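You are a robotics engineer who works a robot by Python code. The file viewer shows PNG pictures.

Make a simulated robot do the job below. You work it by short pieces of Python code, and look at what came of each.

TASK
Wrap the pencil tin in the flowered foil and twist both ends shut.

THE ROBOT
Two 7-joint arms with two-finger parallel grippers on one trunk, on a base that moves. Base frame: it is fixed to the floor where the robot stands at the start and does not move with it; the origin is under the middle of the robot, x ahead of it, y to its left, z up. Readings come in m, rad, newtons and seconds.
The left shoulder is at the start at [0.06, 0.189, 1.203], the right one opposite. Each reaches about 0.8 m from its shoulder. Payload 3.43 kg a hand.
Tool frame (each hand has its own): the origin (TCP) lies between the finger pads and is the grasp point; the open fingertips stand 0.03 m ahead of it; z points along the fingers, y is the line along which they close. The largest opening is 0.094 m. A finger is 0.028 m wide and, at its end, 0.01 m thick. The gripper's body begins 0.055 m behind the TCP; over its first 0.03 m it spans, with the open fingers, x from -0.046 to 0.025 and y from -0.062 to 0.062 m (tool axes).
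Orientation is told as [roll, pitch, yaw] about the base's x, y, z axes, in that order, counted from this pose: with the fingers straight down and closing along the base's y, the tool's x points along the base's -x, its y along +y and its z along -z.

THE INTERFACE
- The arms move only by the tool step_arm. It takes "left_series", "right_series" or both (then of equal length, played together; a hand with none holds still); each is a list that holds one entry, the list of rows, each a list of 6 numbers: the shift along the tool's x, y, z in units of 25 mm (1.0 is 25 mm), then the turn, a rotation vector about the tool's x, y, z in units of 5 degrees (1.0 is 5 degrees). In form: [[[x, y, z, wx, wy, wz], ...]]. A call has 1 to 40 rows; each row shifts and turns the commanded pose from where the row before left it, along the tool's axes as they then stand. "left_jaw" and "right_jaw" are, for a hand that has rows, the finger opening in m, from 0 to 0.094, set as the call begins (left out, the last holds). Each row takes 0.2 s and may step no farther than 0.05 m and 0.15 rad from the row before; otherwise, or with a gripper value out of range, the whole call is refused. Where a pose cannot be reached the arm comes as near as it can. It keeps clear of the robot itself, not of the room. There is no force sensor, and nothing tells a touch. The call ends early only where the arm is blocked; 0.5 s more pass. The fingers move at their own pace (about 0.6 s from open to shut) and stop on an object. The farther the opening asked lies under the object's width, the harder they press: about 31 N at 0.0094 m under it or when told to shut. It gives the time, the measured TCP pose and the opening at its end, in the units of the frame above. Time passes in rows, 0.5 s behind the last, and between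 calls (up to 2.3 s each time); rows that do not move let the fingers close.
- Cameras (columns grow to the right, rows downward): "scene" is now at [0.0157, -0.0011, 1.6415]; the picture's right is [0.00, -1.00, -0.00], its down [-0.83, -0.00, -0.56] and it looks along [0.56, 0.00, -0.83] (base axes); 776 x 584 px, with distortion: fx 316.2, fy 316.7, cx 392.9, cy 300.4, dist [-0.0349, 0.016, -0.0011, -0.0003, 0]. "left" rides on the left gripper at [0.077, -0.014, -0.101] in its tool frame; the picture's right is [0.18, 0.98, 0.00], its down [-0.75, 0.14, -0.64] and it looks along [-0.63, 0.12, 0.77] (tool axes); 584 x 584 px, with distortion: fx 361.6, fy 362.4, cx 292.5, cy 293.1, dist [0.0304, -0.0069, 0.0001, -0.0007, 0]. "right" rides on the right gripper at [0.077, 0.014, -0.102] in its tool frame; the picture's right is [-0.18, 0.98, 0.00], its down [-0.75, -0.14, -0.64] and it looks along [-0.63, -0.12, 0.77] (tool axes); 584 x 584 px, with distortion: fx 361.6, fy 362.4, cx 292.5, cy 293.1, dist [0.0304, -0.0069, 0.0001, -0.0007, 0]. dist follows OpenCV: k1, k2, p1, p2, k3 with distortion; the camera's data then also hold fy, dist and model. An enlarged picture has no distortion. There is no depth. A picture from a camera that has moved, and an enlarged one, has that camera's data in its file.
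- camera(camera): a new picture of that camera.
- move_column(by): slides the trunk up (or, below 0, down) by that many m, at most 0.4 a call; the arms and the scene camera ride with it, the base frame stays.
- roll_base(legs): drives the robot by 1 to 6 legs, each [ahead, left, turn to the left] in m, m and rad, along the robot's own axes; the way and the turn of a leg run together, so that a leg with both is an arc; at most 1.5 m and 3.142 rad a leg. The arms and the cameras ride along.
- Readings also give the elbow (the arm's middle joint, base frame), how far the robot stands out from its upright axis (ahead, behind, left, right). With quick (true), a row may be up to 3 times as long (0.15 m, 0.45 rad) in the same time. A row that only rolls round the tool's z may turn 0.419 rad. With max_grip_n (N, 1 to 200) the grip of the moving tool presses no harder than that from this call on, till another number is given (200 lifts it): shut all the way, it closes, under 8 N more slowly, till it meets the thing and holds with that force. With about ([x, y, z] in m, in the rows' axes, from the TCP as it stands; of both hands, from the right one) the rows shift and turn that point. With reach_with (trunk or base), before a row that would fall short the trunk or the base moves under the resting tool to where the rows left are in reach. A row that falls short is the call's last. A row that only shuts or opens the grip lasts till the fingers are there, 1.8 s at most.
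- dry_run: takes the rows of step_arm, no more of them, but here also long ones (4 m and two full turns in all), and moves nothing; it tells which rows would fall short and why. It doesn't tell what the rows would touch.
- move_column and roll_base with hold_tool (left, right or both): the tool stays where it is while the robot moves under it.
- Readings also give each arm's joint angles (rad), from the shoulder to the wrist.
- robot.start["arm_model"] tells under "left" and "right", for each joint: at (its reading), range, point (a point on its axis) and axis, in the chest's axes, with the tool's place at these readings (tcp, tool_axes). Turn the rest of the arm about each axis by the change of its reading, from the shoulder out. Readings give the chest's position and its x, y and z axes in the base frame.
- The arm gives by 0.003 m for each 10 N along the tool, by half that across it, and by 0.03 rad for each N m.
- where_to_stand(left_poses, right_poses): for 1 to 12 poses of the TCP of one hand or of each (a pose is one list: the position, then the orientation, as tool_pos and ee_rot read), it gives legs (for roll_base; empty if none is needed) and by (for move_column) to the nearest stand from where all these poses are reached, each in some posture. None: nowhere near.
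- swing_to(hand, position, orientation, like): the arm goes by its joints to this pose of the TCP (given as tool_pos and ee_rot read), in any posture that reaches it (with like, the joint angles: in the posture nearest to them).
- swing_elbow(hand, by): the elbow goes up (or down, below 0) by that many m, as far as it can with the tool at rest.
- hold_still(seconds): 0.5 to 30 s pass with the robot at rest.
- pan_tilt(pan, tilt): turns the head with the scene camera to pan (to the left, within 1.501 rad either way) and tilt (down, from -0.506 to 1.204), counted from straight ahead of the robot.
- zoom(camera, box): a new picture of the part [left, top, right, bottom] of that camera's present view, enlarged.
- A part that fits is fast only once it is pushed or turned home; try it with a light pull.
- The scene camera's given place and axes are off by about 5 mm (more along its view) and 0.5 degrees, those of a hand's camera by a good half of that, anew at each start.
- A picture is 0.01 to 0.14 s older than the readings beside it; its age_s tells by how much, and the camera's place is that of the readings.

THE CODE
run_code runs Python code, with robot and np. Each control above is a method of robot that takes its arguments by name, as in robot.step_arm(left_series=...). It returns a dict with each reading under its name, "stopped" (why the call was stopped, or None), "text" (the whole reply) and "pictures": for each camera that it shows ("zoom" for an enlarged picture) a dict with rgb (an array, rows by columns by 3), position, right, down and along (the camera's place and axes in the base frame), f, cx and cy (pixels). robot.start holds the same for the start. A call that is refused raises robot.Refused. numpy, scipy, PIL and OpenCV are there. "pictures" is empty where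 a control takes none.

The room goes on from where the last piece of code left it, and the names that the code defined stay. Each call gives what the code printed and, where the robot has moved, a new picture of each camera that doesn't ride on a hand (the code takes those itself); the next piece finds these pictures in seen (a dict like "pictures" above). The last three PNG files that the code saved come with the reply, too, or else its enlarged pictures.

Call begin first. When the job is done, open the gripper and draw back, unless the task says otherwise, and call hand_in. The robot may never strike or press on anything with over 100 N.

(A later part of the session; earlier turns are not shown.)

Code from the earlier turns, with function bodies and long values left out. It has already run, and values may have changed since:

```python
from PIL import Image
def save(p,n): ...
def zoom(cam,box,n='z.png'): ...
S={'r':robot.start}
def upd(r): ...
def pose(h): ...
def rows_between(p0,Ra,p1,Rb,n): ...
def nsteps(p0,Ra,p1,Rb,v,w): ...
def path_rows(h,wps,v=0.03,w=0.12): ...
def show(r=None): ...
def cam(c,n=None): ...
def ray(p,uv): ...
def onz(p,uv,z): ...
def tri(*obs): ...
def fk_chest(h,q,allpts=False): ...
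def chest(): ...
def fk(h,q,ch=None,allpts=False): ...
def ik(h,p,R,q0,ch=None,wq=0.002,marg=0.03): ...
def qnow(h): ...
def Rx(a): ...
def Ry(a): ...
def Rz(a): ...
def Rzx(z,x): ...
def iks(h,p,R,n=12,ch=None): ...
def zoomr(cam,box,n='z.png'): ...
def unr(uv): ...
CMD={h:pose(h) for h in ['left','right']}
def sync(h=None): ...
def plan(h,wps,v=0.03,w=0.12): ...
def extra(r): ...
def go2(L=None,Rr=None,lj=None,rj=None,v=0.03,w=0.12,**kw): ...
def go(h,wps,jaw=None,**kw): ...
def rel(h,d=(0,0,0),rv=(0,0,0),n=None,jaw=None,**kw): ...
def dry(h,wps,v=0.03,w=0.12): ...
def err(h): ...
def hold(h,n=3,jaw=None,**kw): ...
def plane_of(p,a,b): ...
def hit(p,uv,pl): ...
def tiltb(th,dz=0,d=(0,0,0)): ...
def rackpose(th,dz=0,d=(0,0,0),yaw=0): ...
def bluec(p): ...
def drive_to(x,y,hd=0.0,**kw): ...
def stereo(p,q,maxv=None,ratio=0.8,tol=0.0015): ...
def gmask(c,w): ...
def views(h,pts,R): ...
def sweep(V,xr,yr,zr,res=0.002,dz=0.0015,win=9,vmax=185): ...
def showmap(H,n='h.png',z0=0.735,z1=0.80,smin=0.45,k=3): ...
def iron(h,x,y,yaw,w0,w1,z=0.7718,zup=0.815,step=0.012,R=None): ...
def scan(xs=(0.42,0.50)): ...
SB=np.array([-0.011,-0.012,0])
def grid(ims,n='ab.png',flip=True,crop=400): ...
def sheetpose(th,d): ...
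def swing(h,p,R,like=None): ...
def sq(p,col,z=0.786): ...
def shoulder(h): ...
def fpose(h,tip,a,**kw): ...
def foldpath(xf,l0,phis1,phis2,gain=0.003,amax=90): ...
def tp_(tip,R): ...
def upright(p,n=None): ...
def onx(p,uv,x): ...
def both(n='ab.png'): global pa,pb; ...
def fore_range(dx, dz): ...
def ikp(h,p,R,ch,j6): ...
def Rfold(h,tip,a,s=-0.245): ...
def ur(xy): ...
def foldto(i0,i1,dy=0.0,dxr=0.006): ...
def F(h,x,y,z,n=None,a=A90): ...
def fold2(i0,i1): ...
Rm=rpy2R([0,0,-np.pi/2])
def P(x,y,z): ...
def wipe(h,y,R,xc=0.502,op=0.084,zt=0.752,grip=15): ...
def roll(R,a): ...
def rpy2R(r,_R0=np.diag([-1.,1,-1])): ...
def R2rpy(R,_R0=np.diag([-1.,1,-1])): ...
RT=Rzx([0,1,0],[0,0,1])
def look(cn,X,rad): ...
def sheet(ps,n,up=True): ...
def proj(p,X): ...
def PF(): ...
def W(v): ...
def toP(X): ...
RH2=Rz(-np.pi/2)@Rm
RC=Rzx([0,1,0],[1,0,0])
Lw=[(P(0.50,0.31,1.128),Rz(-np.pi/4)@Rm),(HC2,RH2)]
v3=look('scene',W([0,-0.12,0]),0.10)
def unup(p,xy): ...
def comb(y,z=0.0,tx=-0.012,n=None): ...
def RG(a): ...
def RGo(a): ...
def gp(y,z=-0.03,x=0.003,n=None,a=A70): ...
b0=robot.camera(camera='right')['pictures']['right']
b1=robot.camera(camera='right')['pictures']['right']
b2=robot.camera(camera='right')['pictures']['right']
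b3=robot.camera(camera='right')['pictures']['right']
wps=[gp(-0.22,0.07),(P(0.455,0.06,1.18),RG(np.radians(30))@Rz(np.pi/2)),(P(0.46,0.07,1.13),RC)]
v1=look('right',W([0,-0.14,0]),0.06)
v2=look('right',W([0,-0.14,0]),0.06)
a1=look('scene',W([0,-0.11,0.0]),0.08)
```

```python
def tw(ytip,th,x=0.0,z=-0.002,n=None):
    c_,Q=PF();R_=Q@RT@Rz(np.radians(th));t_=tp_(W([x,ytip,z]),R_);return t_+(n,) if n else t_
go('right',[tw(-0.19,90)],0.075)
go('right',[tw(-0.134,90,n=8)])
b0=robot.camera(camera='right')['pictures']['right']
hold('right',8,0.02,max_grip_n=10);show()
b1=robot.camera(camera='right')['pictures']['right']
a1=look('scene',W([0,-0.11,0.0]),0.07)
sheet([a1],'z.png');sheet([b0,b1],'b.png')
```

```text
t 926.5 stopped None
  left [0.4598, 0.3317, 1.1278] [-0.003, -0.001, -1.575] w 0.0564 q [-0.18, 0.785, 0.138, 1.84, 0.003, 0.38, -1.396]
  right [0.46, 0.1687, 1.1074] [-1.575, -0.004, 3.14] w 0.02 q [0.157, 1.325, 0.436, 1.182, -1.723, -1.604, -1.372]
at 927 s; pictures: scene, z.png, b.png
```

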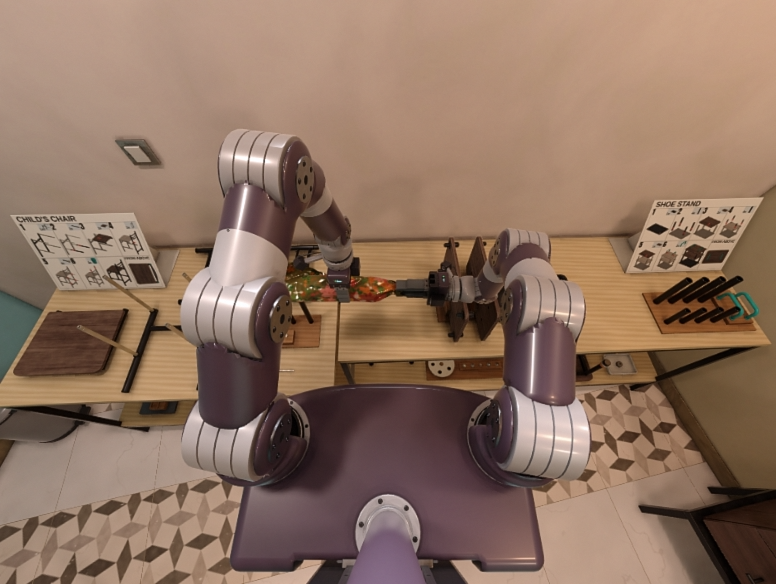

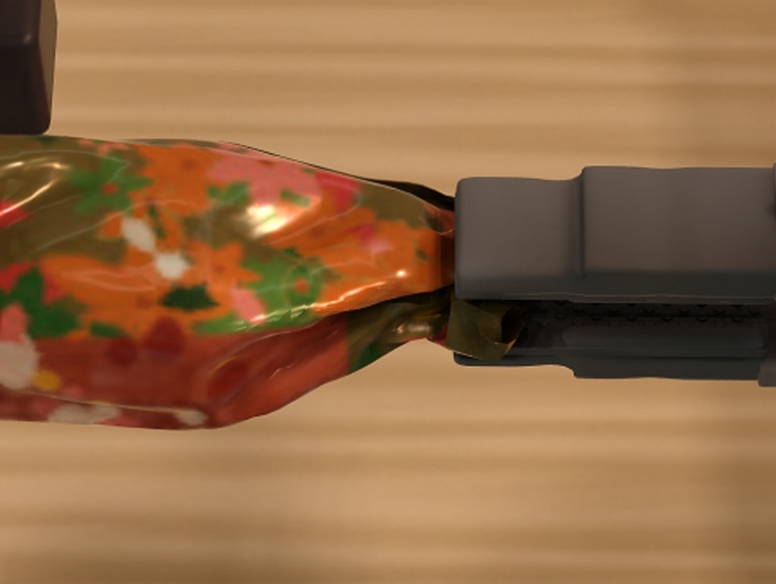

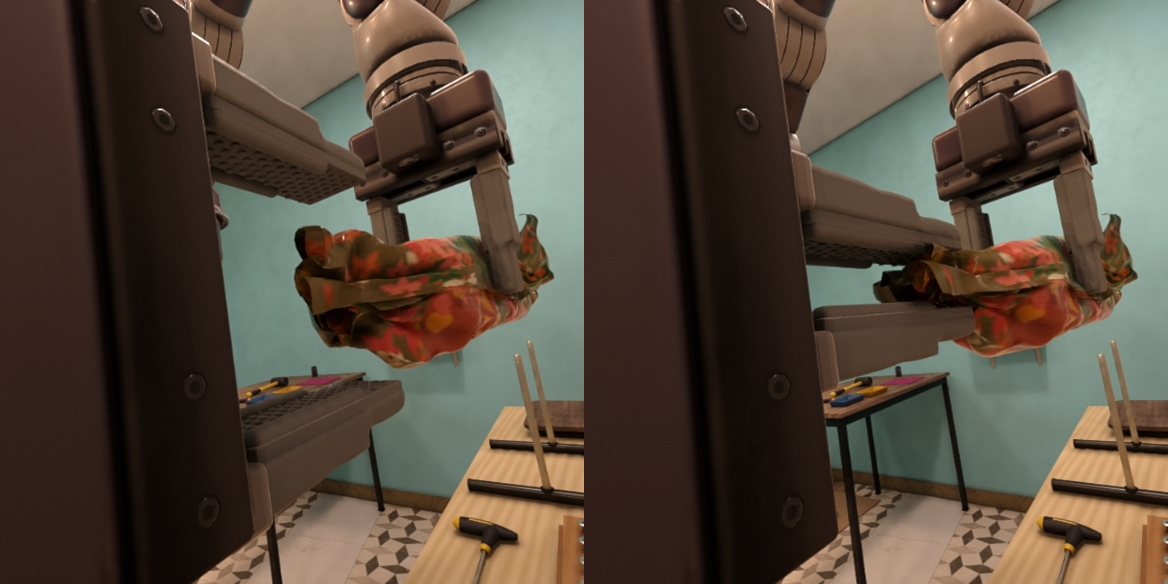

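```python
hold('right',4,0.06)
go('right',[tw(-0.137,0,z=-0.001)],w=0.25)
b0=robot.camera(camera='right')['pictures']['right']
hold('right',10,0.0,max_grip_n=15);show()
b1=robot.camera(camera='right')['pictures']['right']
a1=look('scene',W([0,-0.11,0.0]),0.07)
sheet([a1],'z.png');sheet([b0,b1],'b.png')
print(dry('right',[tw(-0.137+0.03*t/330,t) for t in range(30,331,30)],w=0.3))
```

```text
t 934.7 stopped None
  left [0.4597, 0.3316, 1.1278] [-0.003, -0.002, -1.575] w 0.0564 q [-0.182, 0.784, 0.136, 1.84, 0.003, 0.384, -1.398]
  right [0.4601, 0.1644, 1.1099] [2.573, 1.568, 1.003] w 0.0056 q [0.166, 1.253, 0.586, 1.066, -1.73, -1.613, -2.915]
right 22 every row is in reach
True
at 935 s; pictures: scene, z.png, b.png
```

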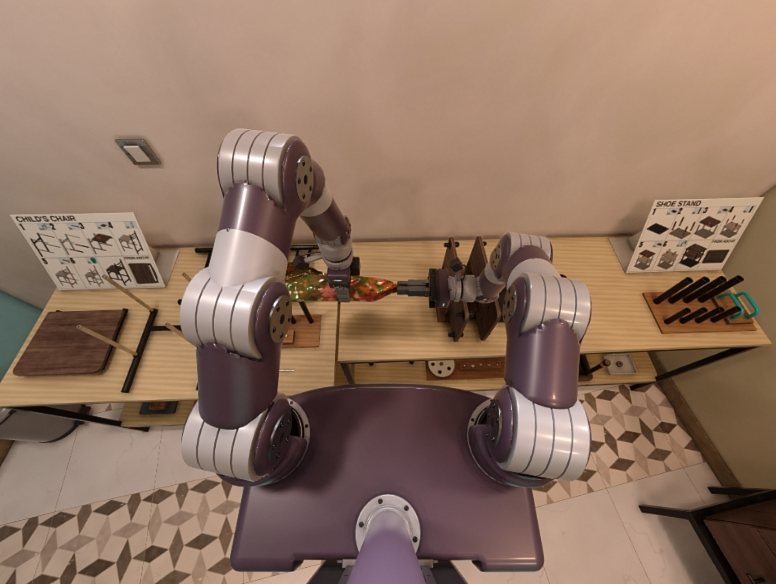

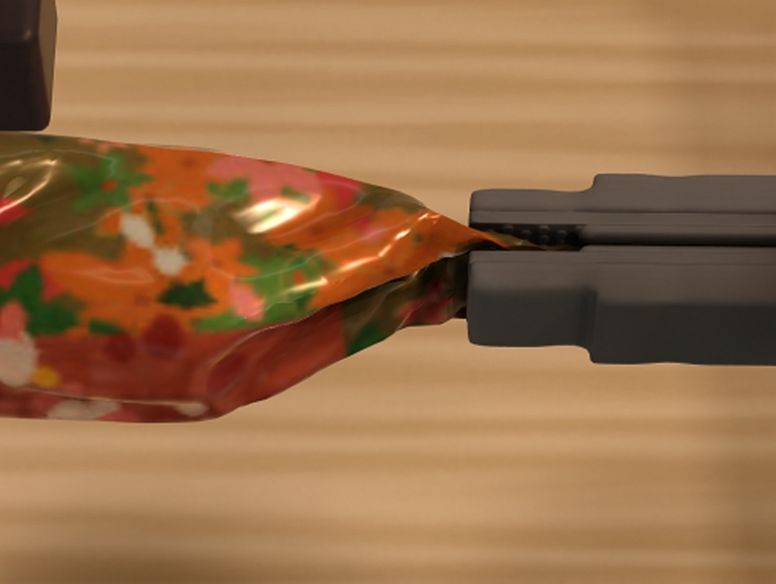

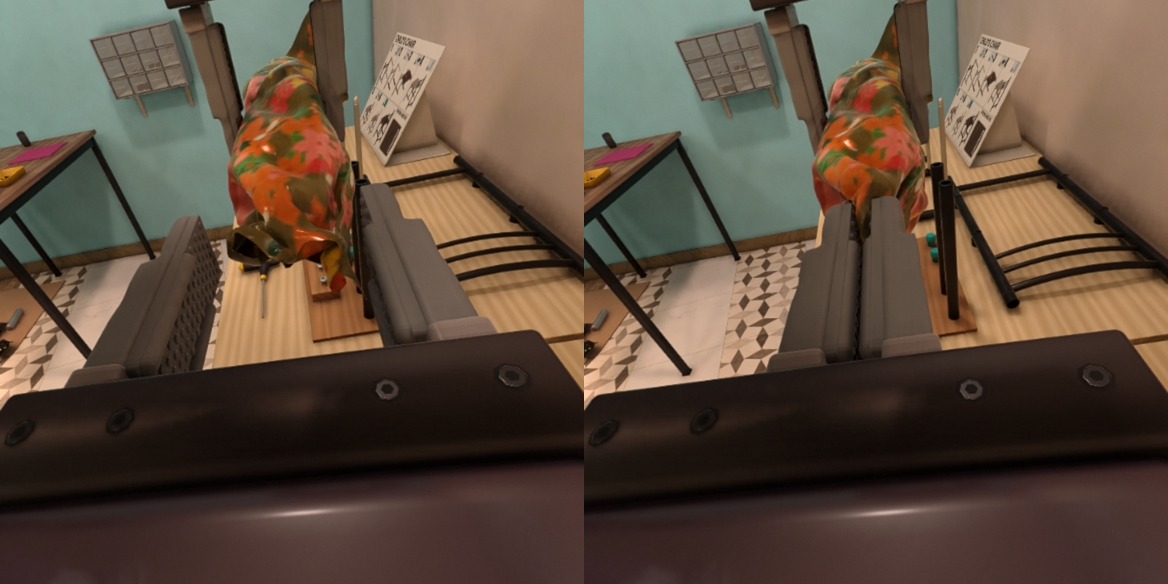

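```python
def tension():
    c_,Q=PF();pl,Rl=pose('left');pr,Rr_=pose('right')
    el=Q.T@(pl-CMD['left'][0]);er=Q.T@(pr-CMD['right'][0])
    return 'holder %s twister %s w %.4f j7 %.2f'%((el*1000).round(1),(er*1000).round(1),S['r']['right_gripper_width'],qnow('right')[6])
print(tension())
ims=[]
for th_,f_ in [(45,0.0015),(90,0.005),(135,0.011),(180,0.017)]:
    r=go('right',[tw(-0.137+f_,th_,z=-0.001,n=8)]);print(th_,tension())
    ims.append(look('scene',W([0,-0.10,0.0]),0.06))
    if r['bad']:break
def grid(ps,n,cols=2):
    a=[(upright(p) if p['rgb'].shape[0]==p['rgb'].shape[1] else p['rgb']) for p in ps]
    while len(a)%cols:a.append(np.zeros_like(a[0]))
    Image.fromarray(np.vstack([np.hstack(a[i:i+cols]) for i in range(0,len(a),cols)])).save(n)
grid(ims,'z.png');sheet([look('right',W([0,-0.11,0]),0.05)],'b.png')
```

```text
holder [-0.3  1.6 -0.2] twister [0.1 1.4 0.9] w 0.0056 j7 -2.92
45 holder [-0.3  1.5 -0.2] twister [-0.3  0.6 -0.8] w 0.0055 j7 -2.15
90 holder [-0.2  1.7 -0.2] twister [-0.   2.2 -2. ] w 0.0055 j7 -1.38
135 holder [-0.2  1.7 -0.2] twister [-0.2  3.2 -0.6] w 0.0055 j7 -0.61
180 holder [-1.1  0.5  0.2] twister [ 0.6  1.6 -0.1] w 0.0056 j7 0.16
at 943 s; pictures: scene, z.png, b.png
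```

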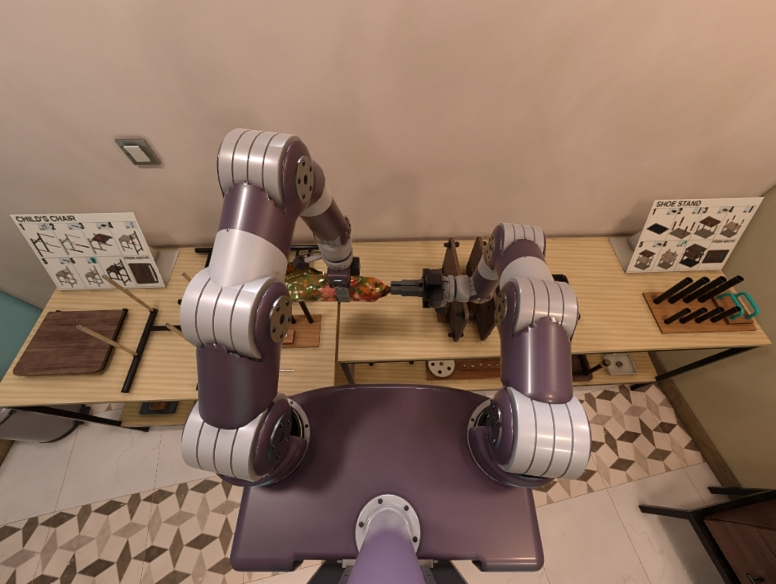

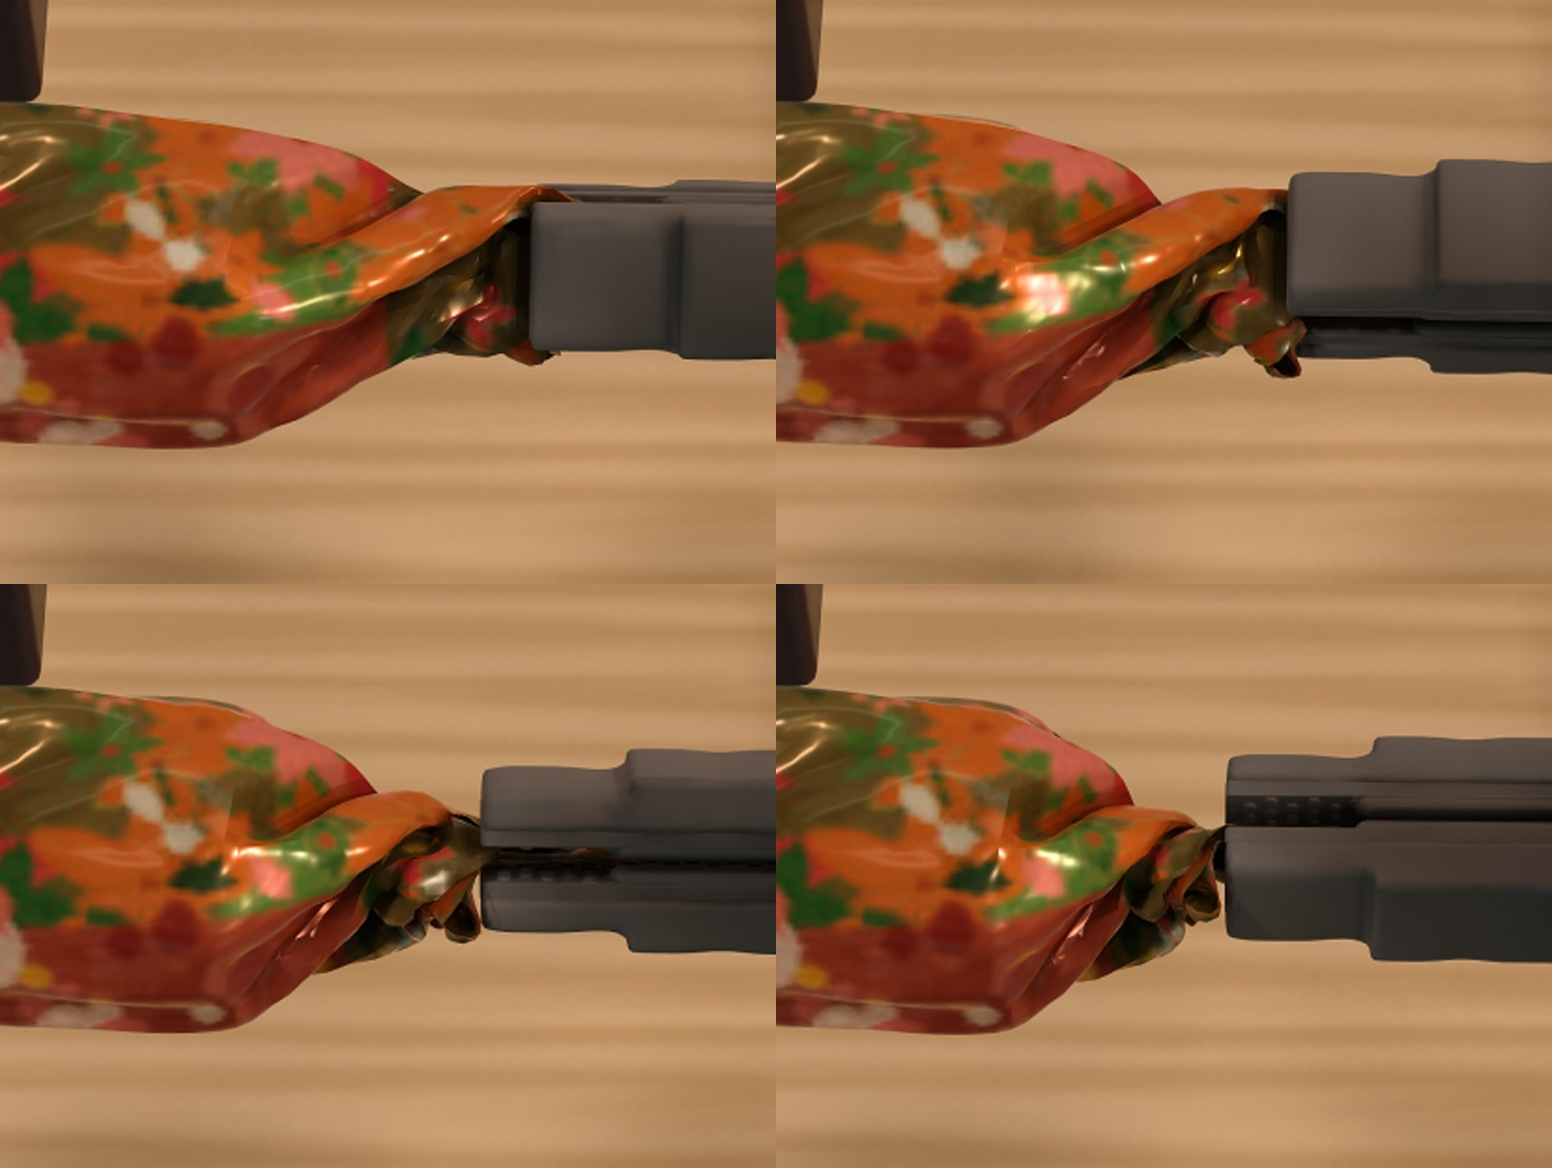

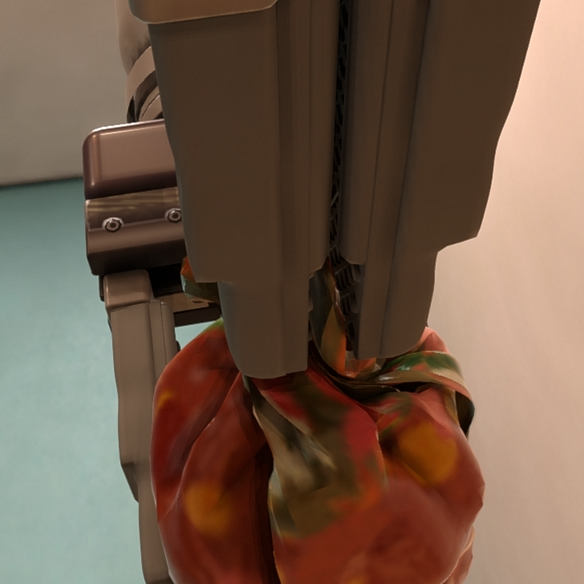

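```python
ims=[]
for th_,f_ in [(220,0.020),(260,0.022),(300,0.024),(332,0.025)]:
    r=go('right',[tw(-0.137+f_,th_,z=-0.001,n=8)]);print(th_,tension())
    ims.append(look('scene',W([0,-0.10,0.0]),0.06))
    if r['bad']:break
grid(ims,'z.png');sheet([look('right',W([0,-0.11,0]),0.05)],'b.png')
```

```text
220 holder [-1.1  0.4  0.2] twister [0.2 2.9 0.7] w 0.0056 j7 0.85
260 holder [-1.1  0.5  0.2] twister [0.3 1.6 0.1] w 0.0056 j7 1.54
300 holder [-1.1  0.5  0.3] twister [-0.5  1.6  0.8] w 0.0056 j7 2.24
332 holder [-1.1  0.4  0.3] twister [-0.2  1.7 -1.4] w 0.0056 j7 2.79
at 951 s; pictures: scene, z.png, b.png
```

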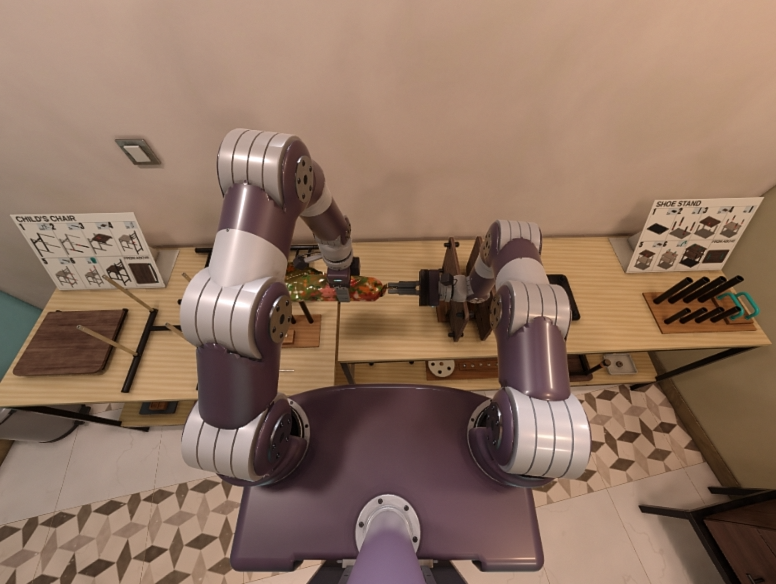

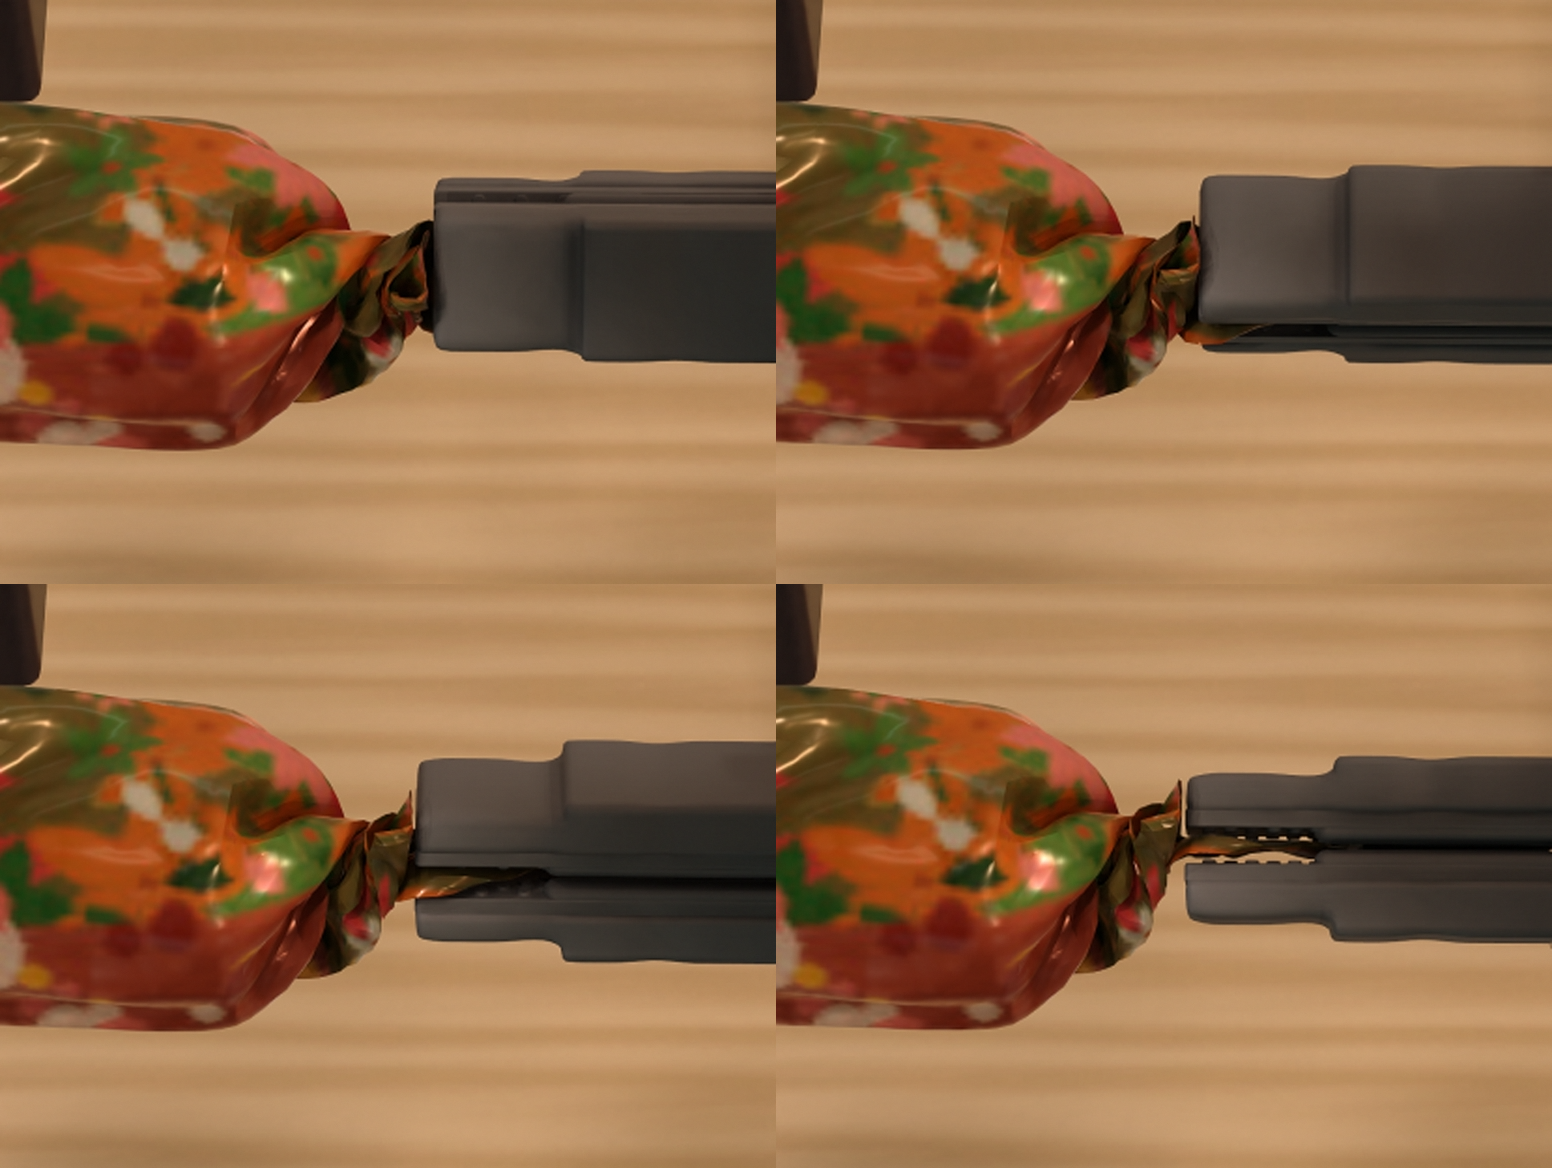

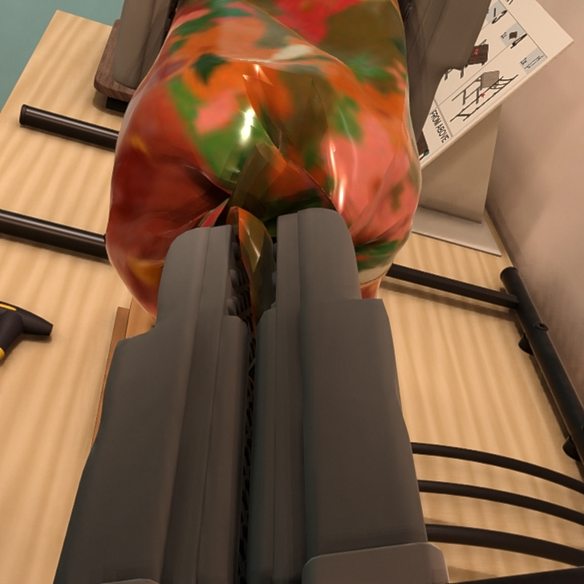

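```python
hold('right',6,0.05)
a0=look('scene',W([0,-0.10,0.0]),0.06)
go('right',[tw(-0.19,332,z=-0.001,n=6)])
a1=look('scene',W([0,-0.10,0.0]),0.06)
vs=[]
for th_ in (330,270,180,90,0):
    go('right',[tw(-0.19,th_,z=-0.001)],0.094,w=0.3)
    vs.append(look('right',W([0,-0.105,0]),0.045))
vs.append(vs[-1])
sheet([a0,a1],'z.png');grid(vs[1:5],'b.png')
```

```text
at 961 s; pictures: scene, z.png, b.png
```

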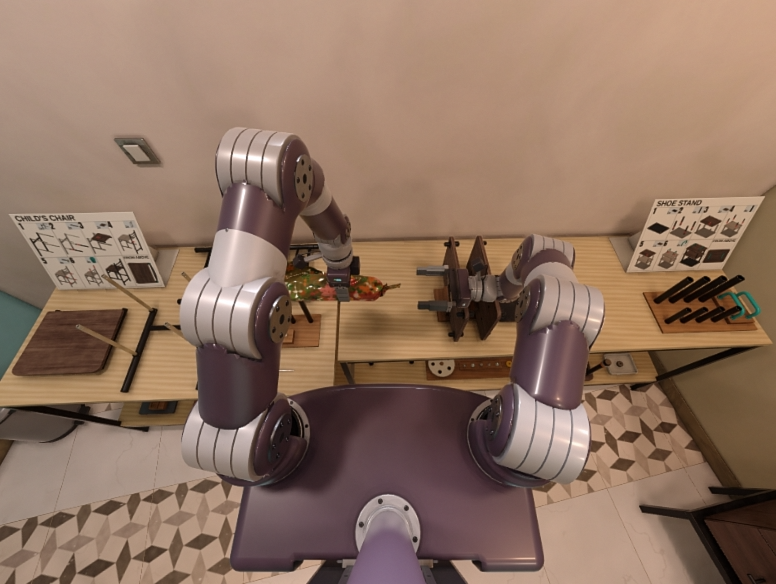

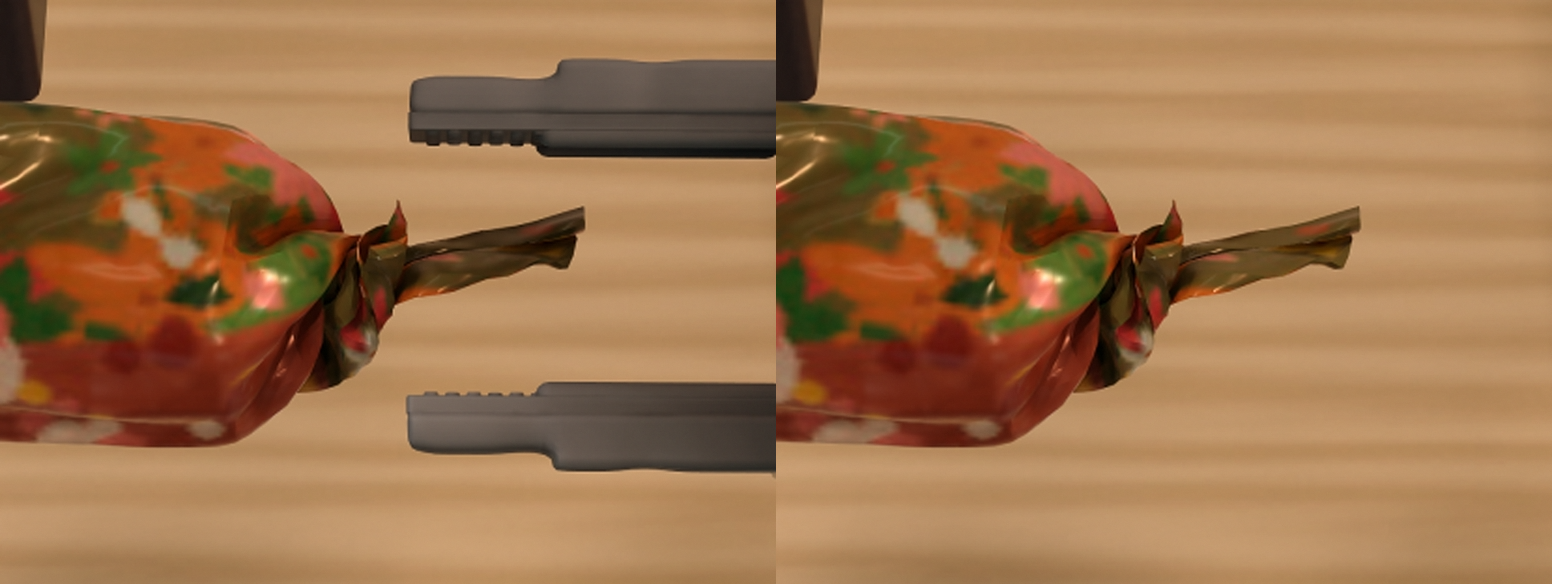

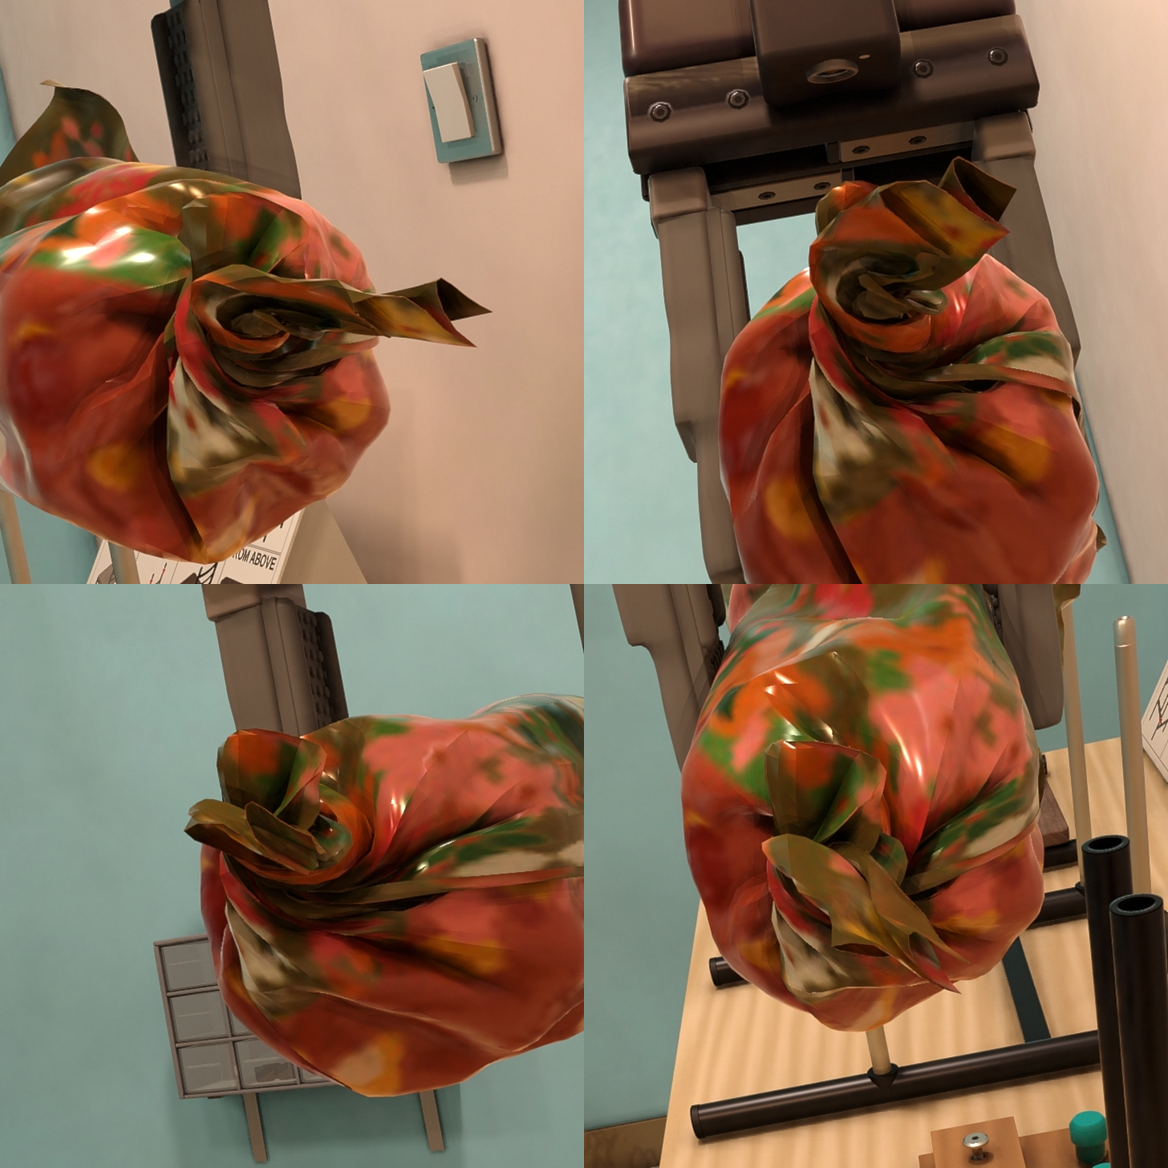

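```python
for nm,obs in [('centre',[(1,(258,325)),(2,(300,295))]),('lobe',[(3,(232,150)),(4,(205,158))]),('tip',[(1,(490,311)),(2,(432,189))])]:
    X,e=tri(*[(vs[i],unup(vs[i],uv)) for i,uv in obs]);print(nm,toP(X).round(3),e)
go('right',[tw(-0.125,0,z=0.002,n=8)],0.05)
go('right',[tw(-0.101,0,z=0.002,n=8)])
a0=look('scene',W([0,-0.10,0.0]),0.06)
b0=look('right',W([0,-0.105,0]),0.05)
sheet([a0],'z.png');sheet([b0],'b.png')
```

```text
centre [-0.002 -0.104 -0.003] [0.0039, 0.0039]
lobe [-0.007 -0.105  0.023] [0.0023, 0.0023]
tip [ 0.017 -0.14  -0.005] [0.0026, 0.0026]
at 965 s; pictures: scene, z.png, b.png
```

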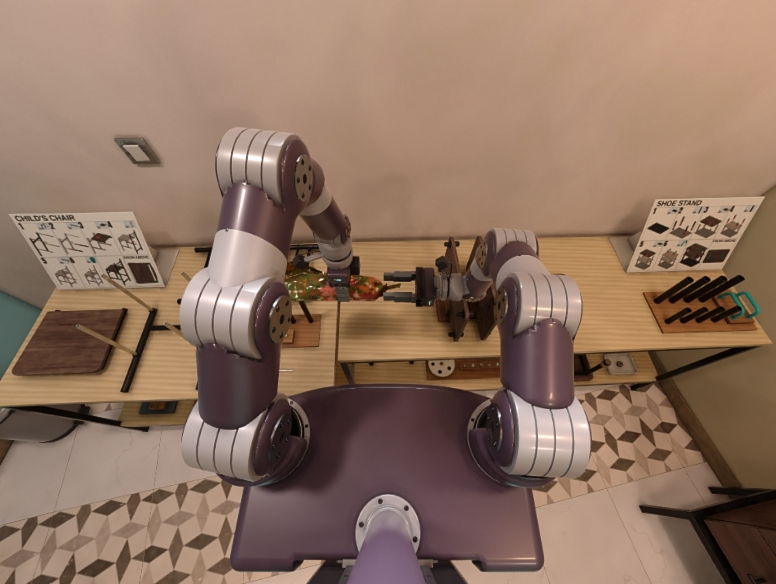

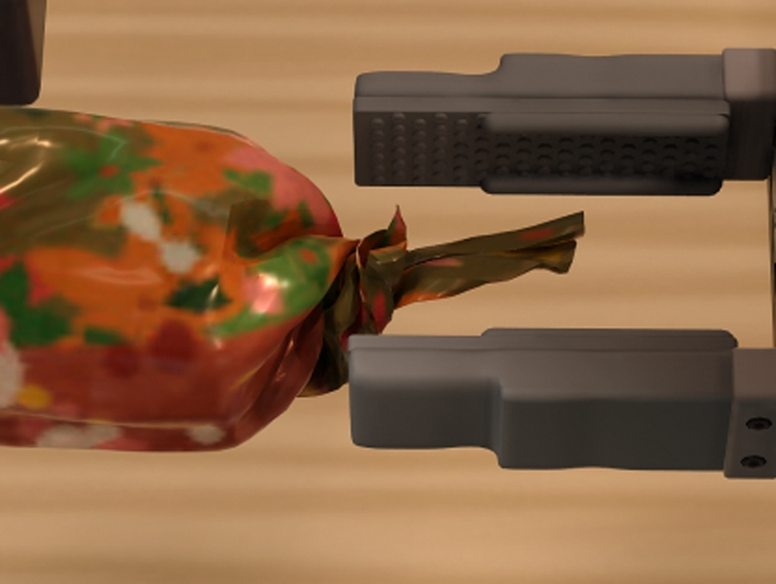

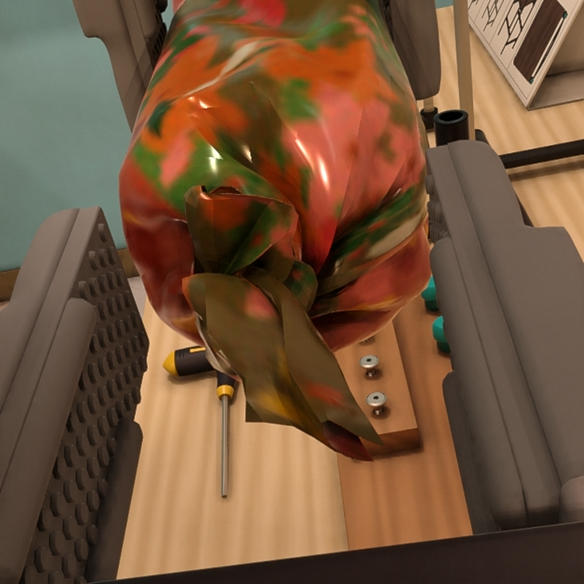

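```python
go('right',[tw(-0.097,0,x=-0.003,z=0.004,n=4)])
hold('right',10,0.0,max_grip_n=15);print(tension())
ims=[look('scene',W([0,-0.10,0.0]),0.05)]
for th_,f_ in [(45,0.0015),(90,0.003),(135,0.0045)]:
    r=go('right',[tw(-0.097+f_,th_,x=-0.003*(1-th_/200),z=0.004*(1-th_/200),n=8)]);print(th_,tension())
    ims.append(look('scene',W([0,-0.10,0.0]),0.05))
    if r['bad']:break
grid(ims,'z.png');sheet([look('right',W([0,-0.10,0]),0.05)],'b.png')
```

```text
holder [-1.2  0.6  0.2] twister [-0.3  1.2  0.6] w 0.0048 j7 -2.94
45 holder [-1.6  2.   0.6] twister [ 0.6  2.4 -0.2] w 0.0032 j7 -2.17
90 holder [-2.9  1.6  1. ] twister [0.9 1.7 0.4] w 0.0032 j7 -1.40
135 holder [-3.2  1.5  1.3] twister [ 1.4  2.9 -1.3] w 0.0030 j7 -0.63
at 976 s; pictures: scene, z.png, b.png
```

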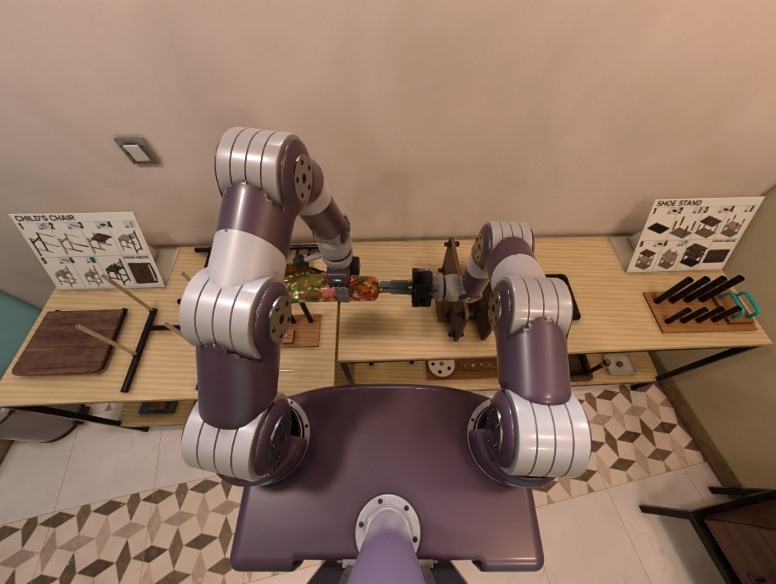

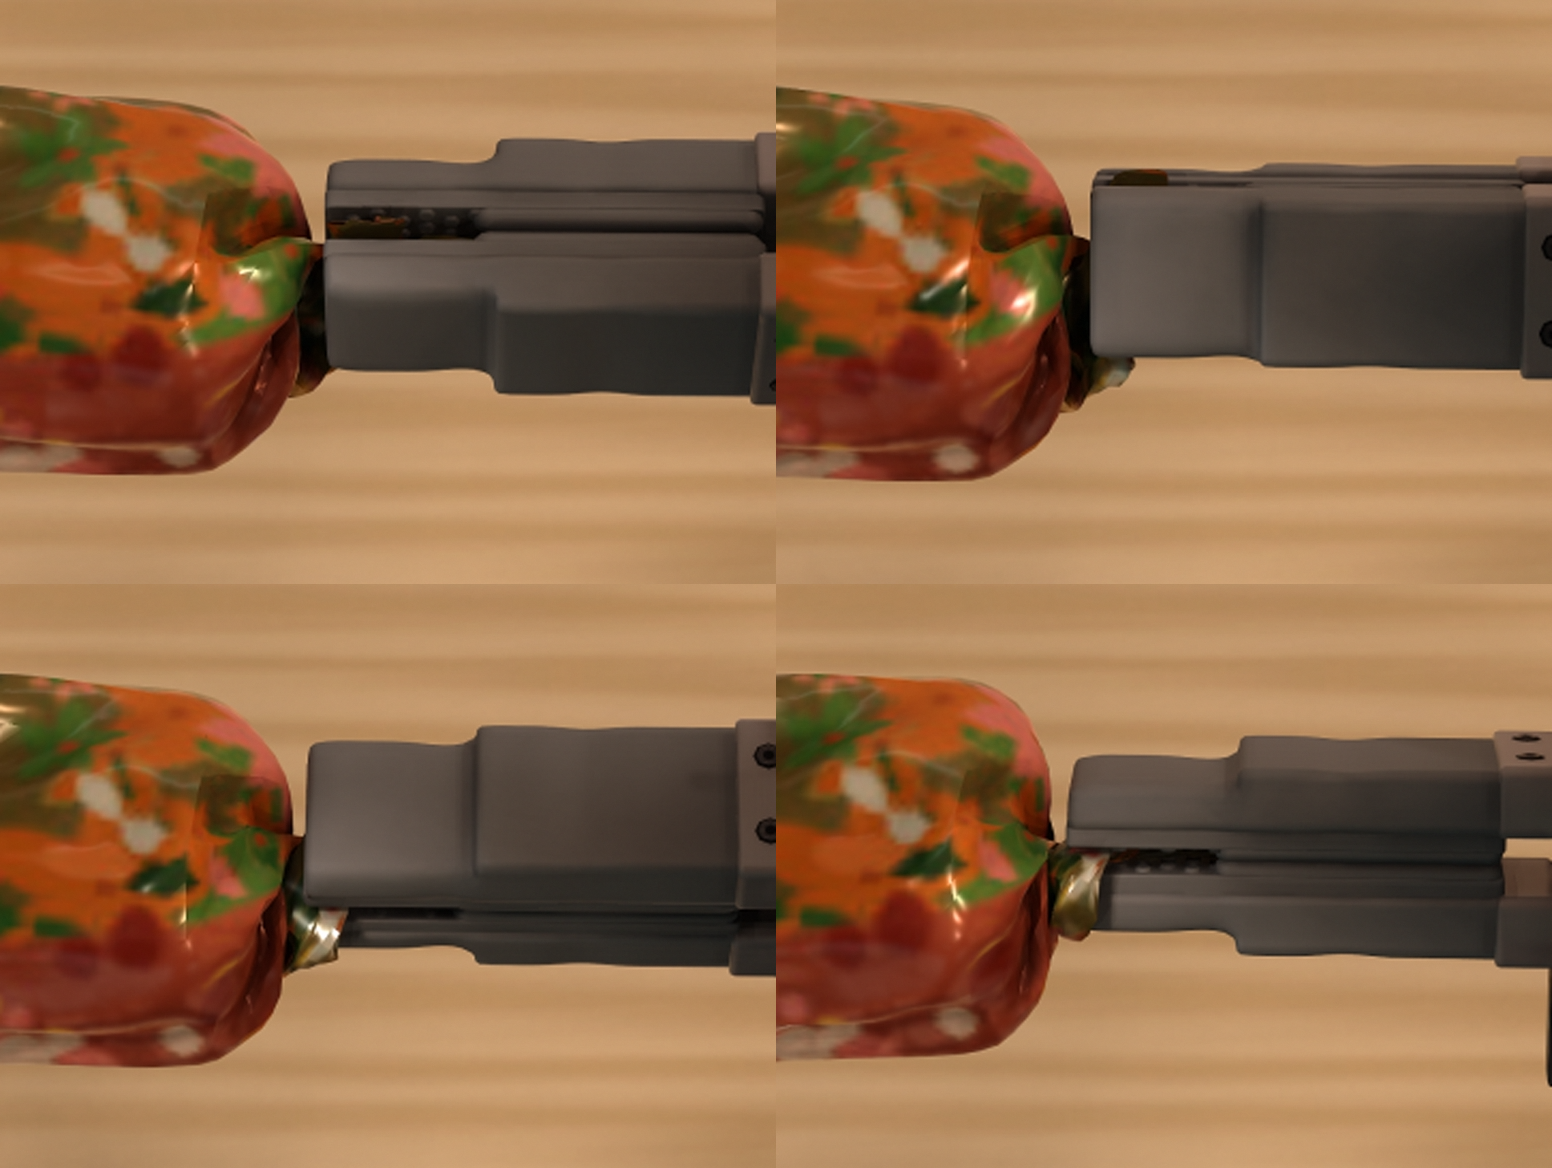

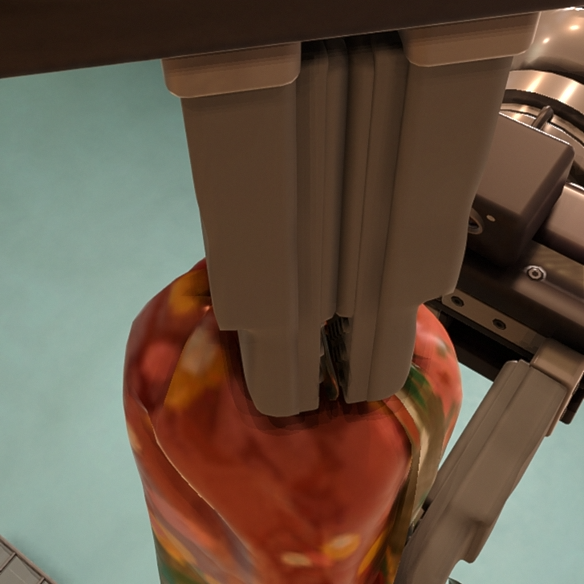

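```python
hold('right',6,0.05)
go('right',[tw(-0.19,135,z=0.0,n=8)])
a1=look('scene',W([0,-0.09,0.0]),0.06)
vs=[]
for th_ in (90,180,270,330):
    go('right',[tw(-0.19,th_,z=-0.001)],0.094,w=0.3)
    vs.append(look('right',W([0,-0.095,0]),0.045))
sheet([a1],'z.png');grid(vs,'b.png');show()
```

```text
t 986.0 stopped None
  left [0.46, 0.3298, 1.1283] [-0.003, 0.0, -1.575] w 0.0562 q [-0.18, 0.773, 0.124, 1.852, 0.003, 0.394, -1.396]
  right [0.4598, 0.1117, 1.109] [1.567, 1.052, -0.003] w 0.0938 q [0.297, 1.461, 0.096, 1.391, -1.862, -1.625, 2.806]
at 986 s; pictures: scene, z.png, b.png
```

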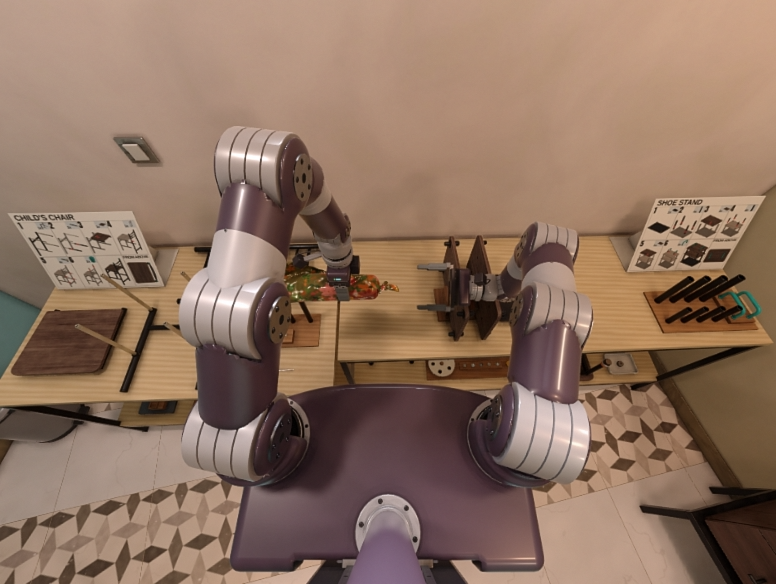

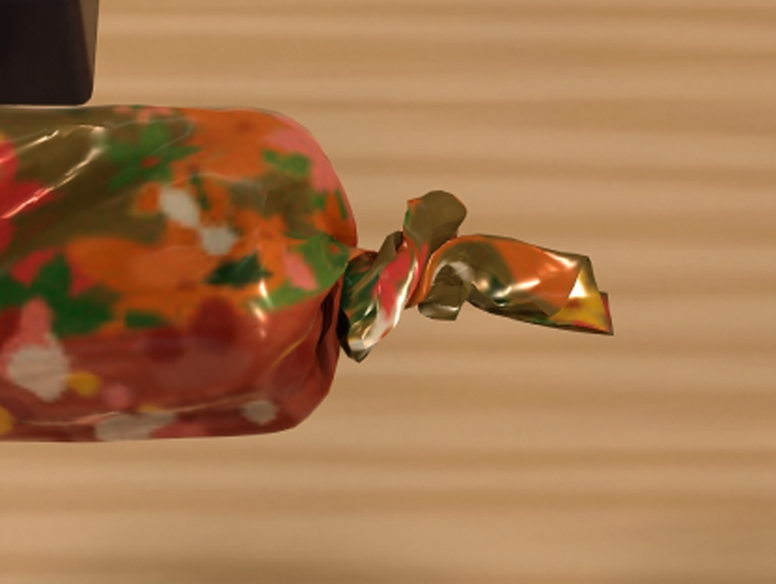

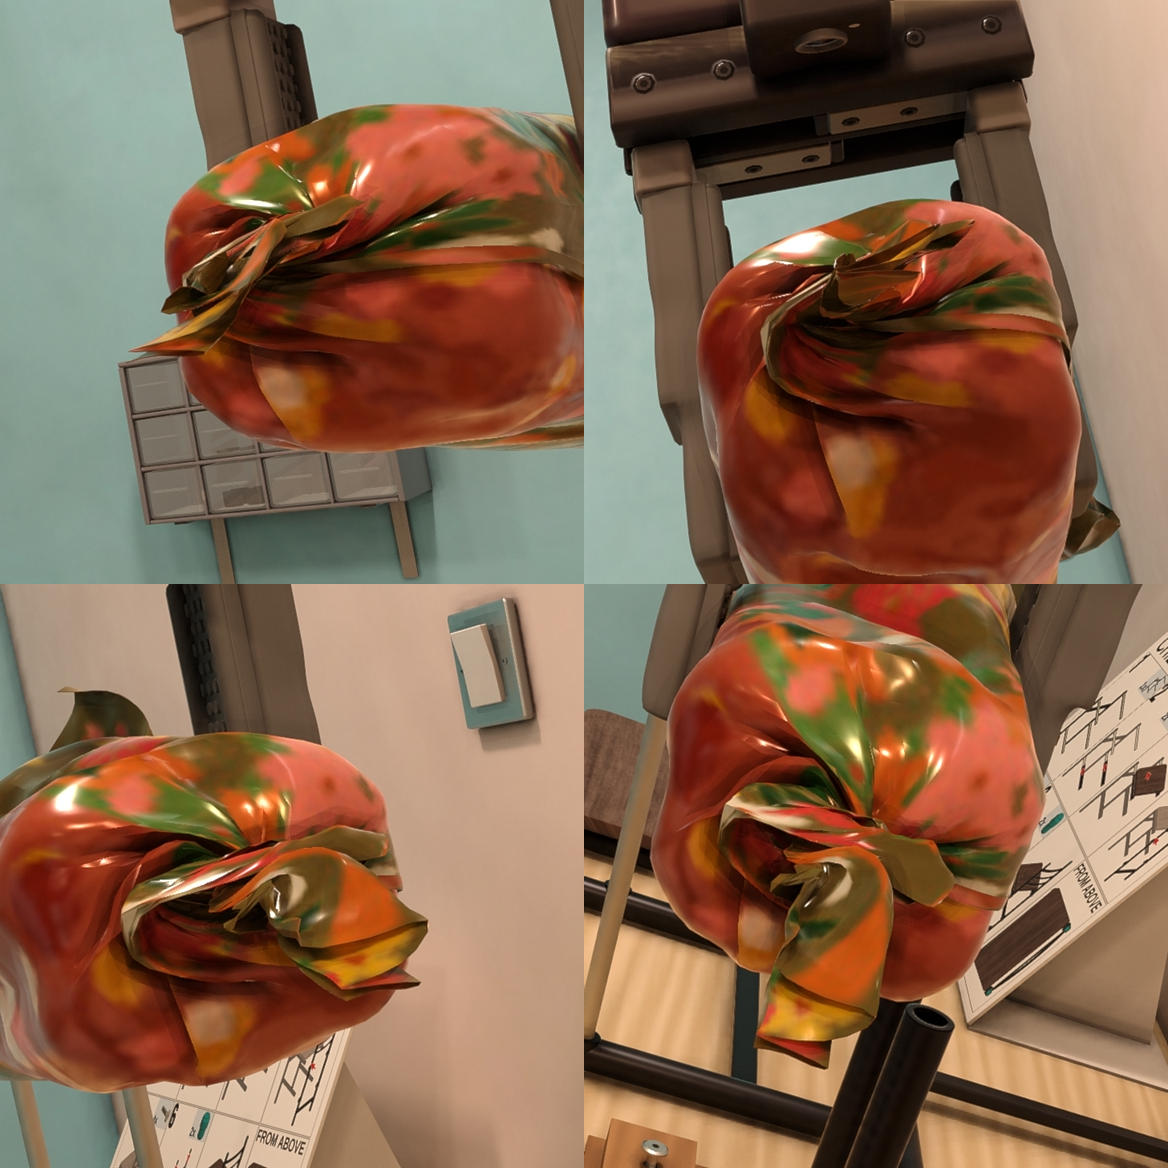

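```python
go('right',[tw(-0.27,330,z=0.01),tw(-0.28,210,z=0.02),(P(0.47,0.04,1.13),RC)],w=0.3)
HC3=P(0.41,0.265,1.128)
Lw=[(P(0.43,0.30,1.128),Rz(-np.pi/4)@Rm),(HC3,RH2)]
if dry('left',Lw): go('left',Lw)
go('right',[(P(0.55,0.09,1.125),RC)])
v1=look('right',W([0.01,0.13,0.01]),0.085)
go('right',[(P(0.61,0.10,1.125),RC)])
v2=look('right',W([0.01,0.13,0.01]),0.085)
show();sheet([v1,v2],'b.png')
v3=look('scene',W([0,0.05,0]),0.19);sheet([v3],'z.png')
```

```text
Traceback (most recent call last):
  File "code168", line 1, in <module>
    go('right',[tw(-0.27,330,z=0.01),tw(-0.28,210,z=0.02),(P(0.47,0.04,1.13),RC)],w=0.3)
    ~~^^^^^^^^^^^^^^^^^^^^^^^^^^^^^^^^^^^^^^^^^^^^^^^^^^^^^^^^^^^^^^^^^^^^^^^^^^^^^^^^^^
  File "code16", line 42, in go
    return go2(L=wps,lj=jaw,**kw) if h=='left' else go2(Rr=wps,rj=jaw,**kw)
                                                    ~~~^^^^^^^^^^^^^^^^^^^^
  File "code16", line 31, in go2
    r=upd(robot.step_arm(**a,**kw))
          ~~~~~~~~~~~~~~^^^^^^^^^^
Refused: row 6 steps farther than a row can; nothing moved
at 986 s; pictures: scene
```

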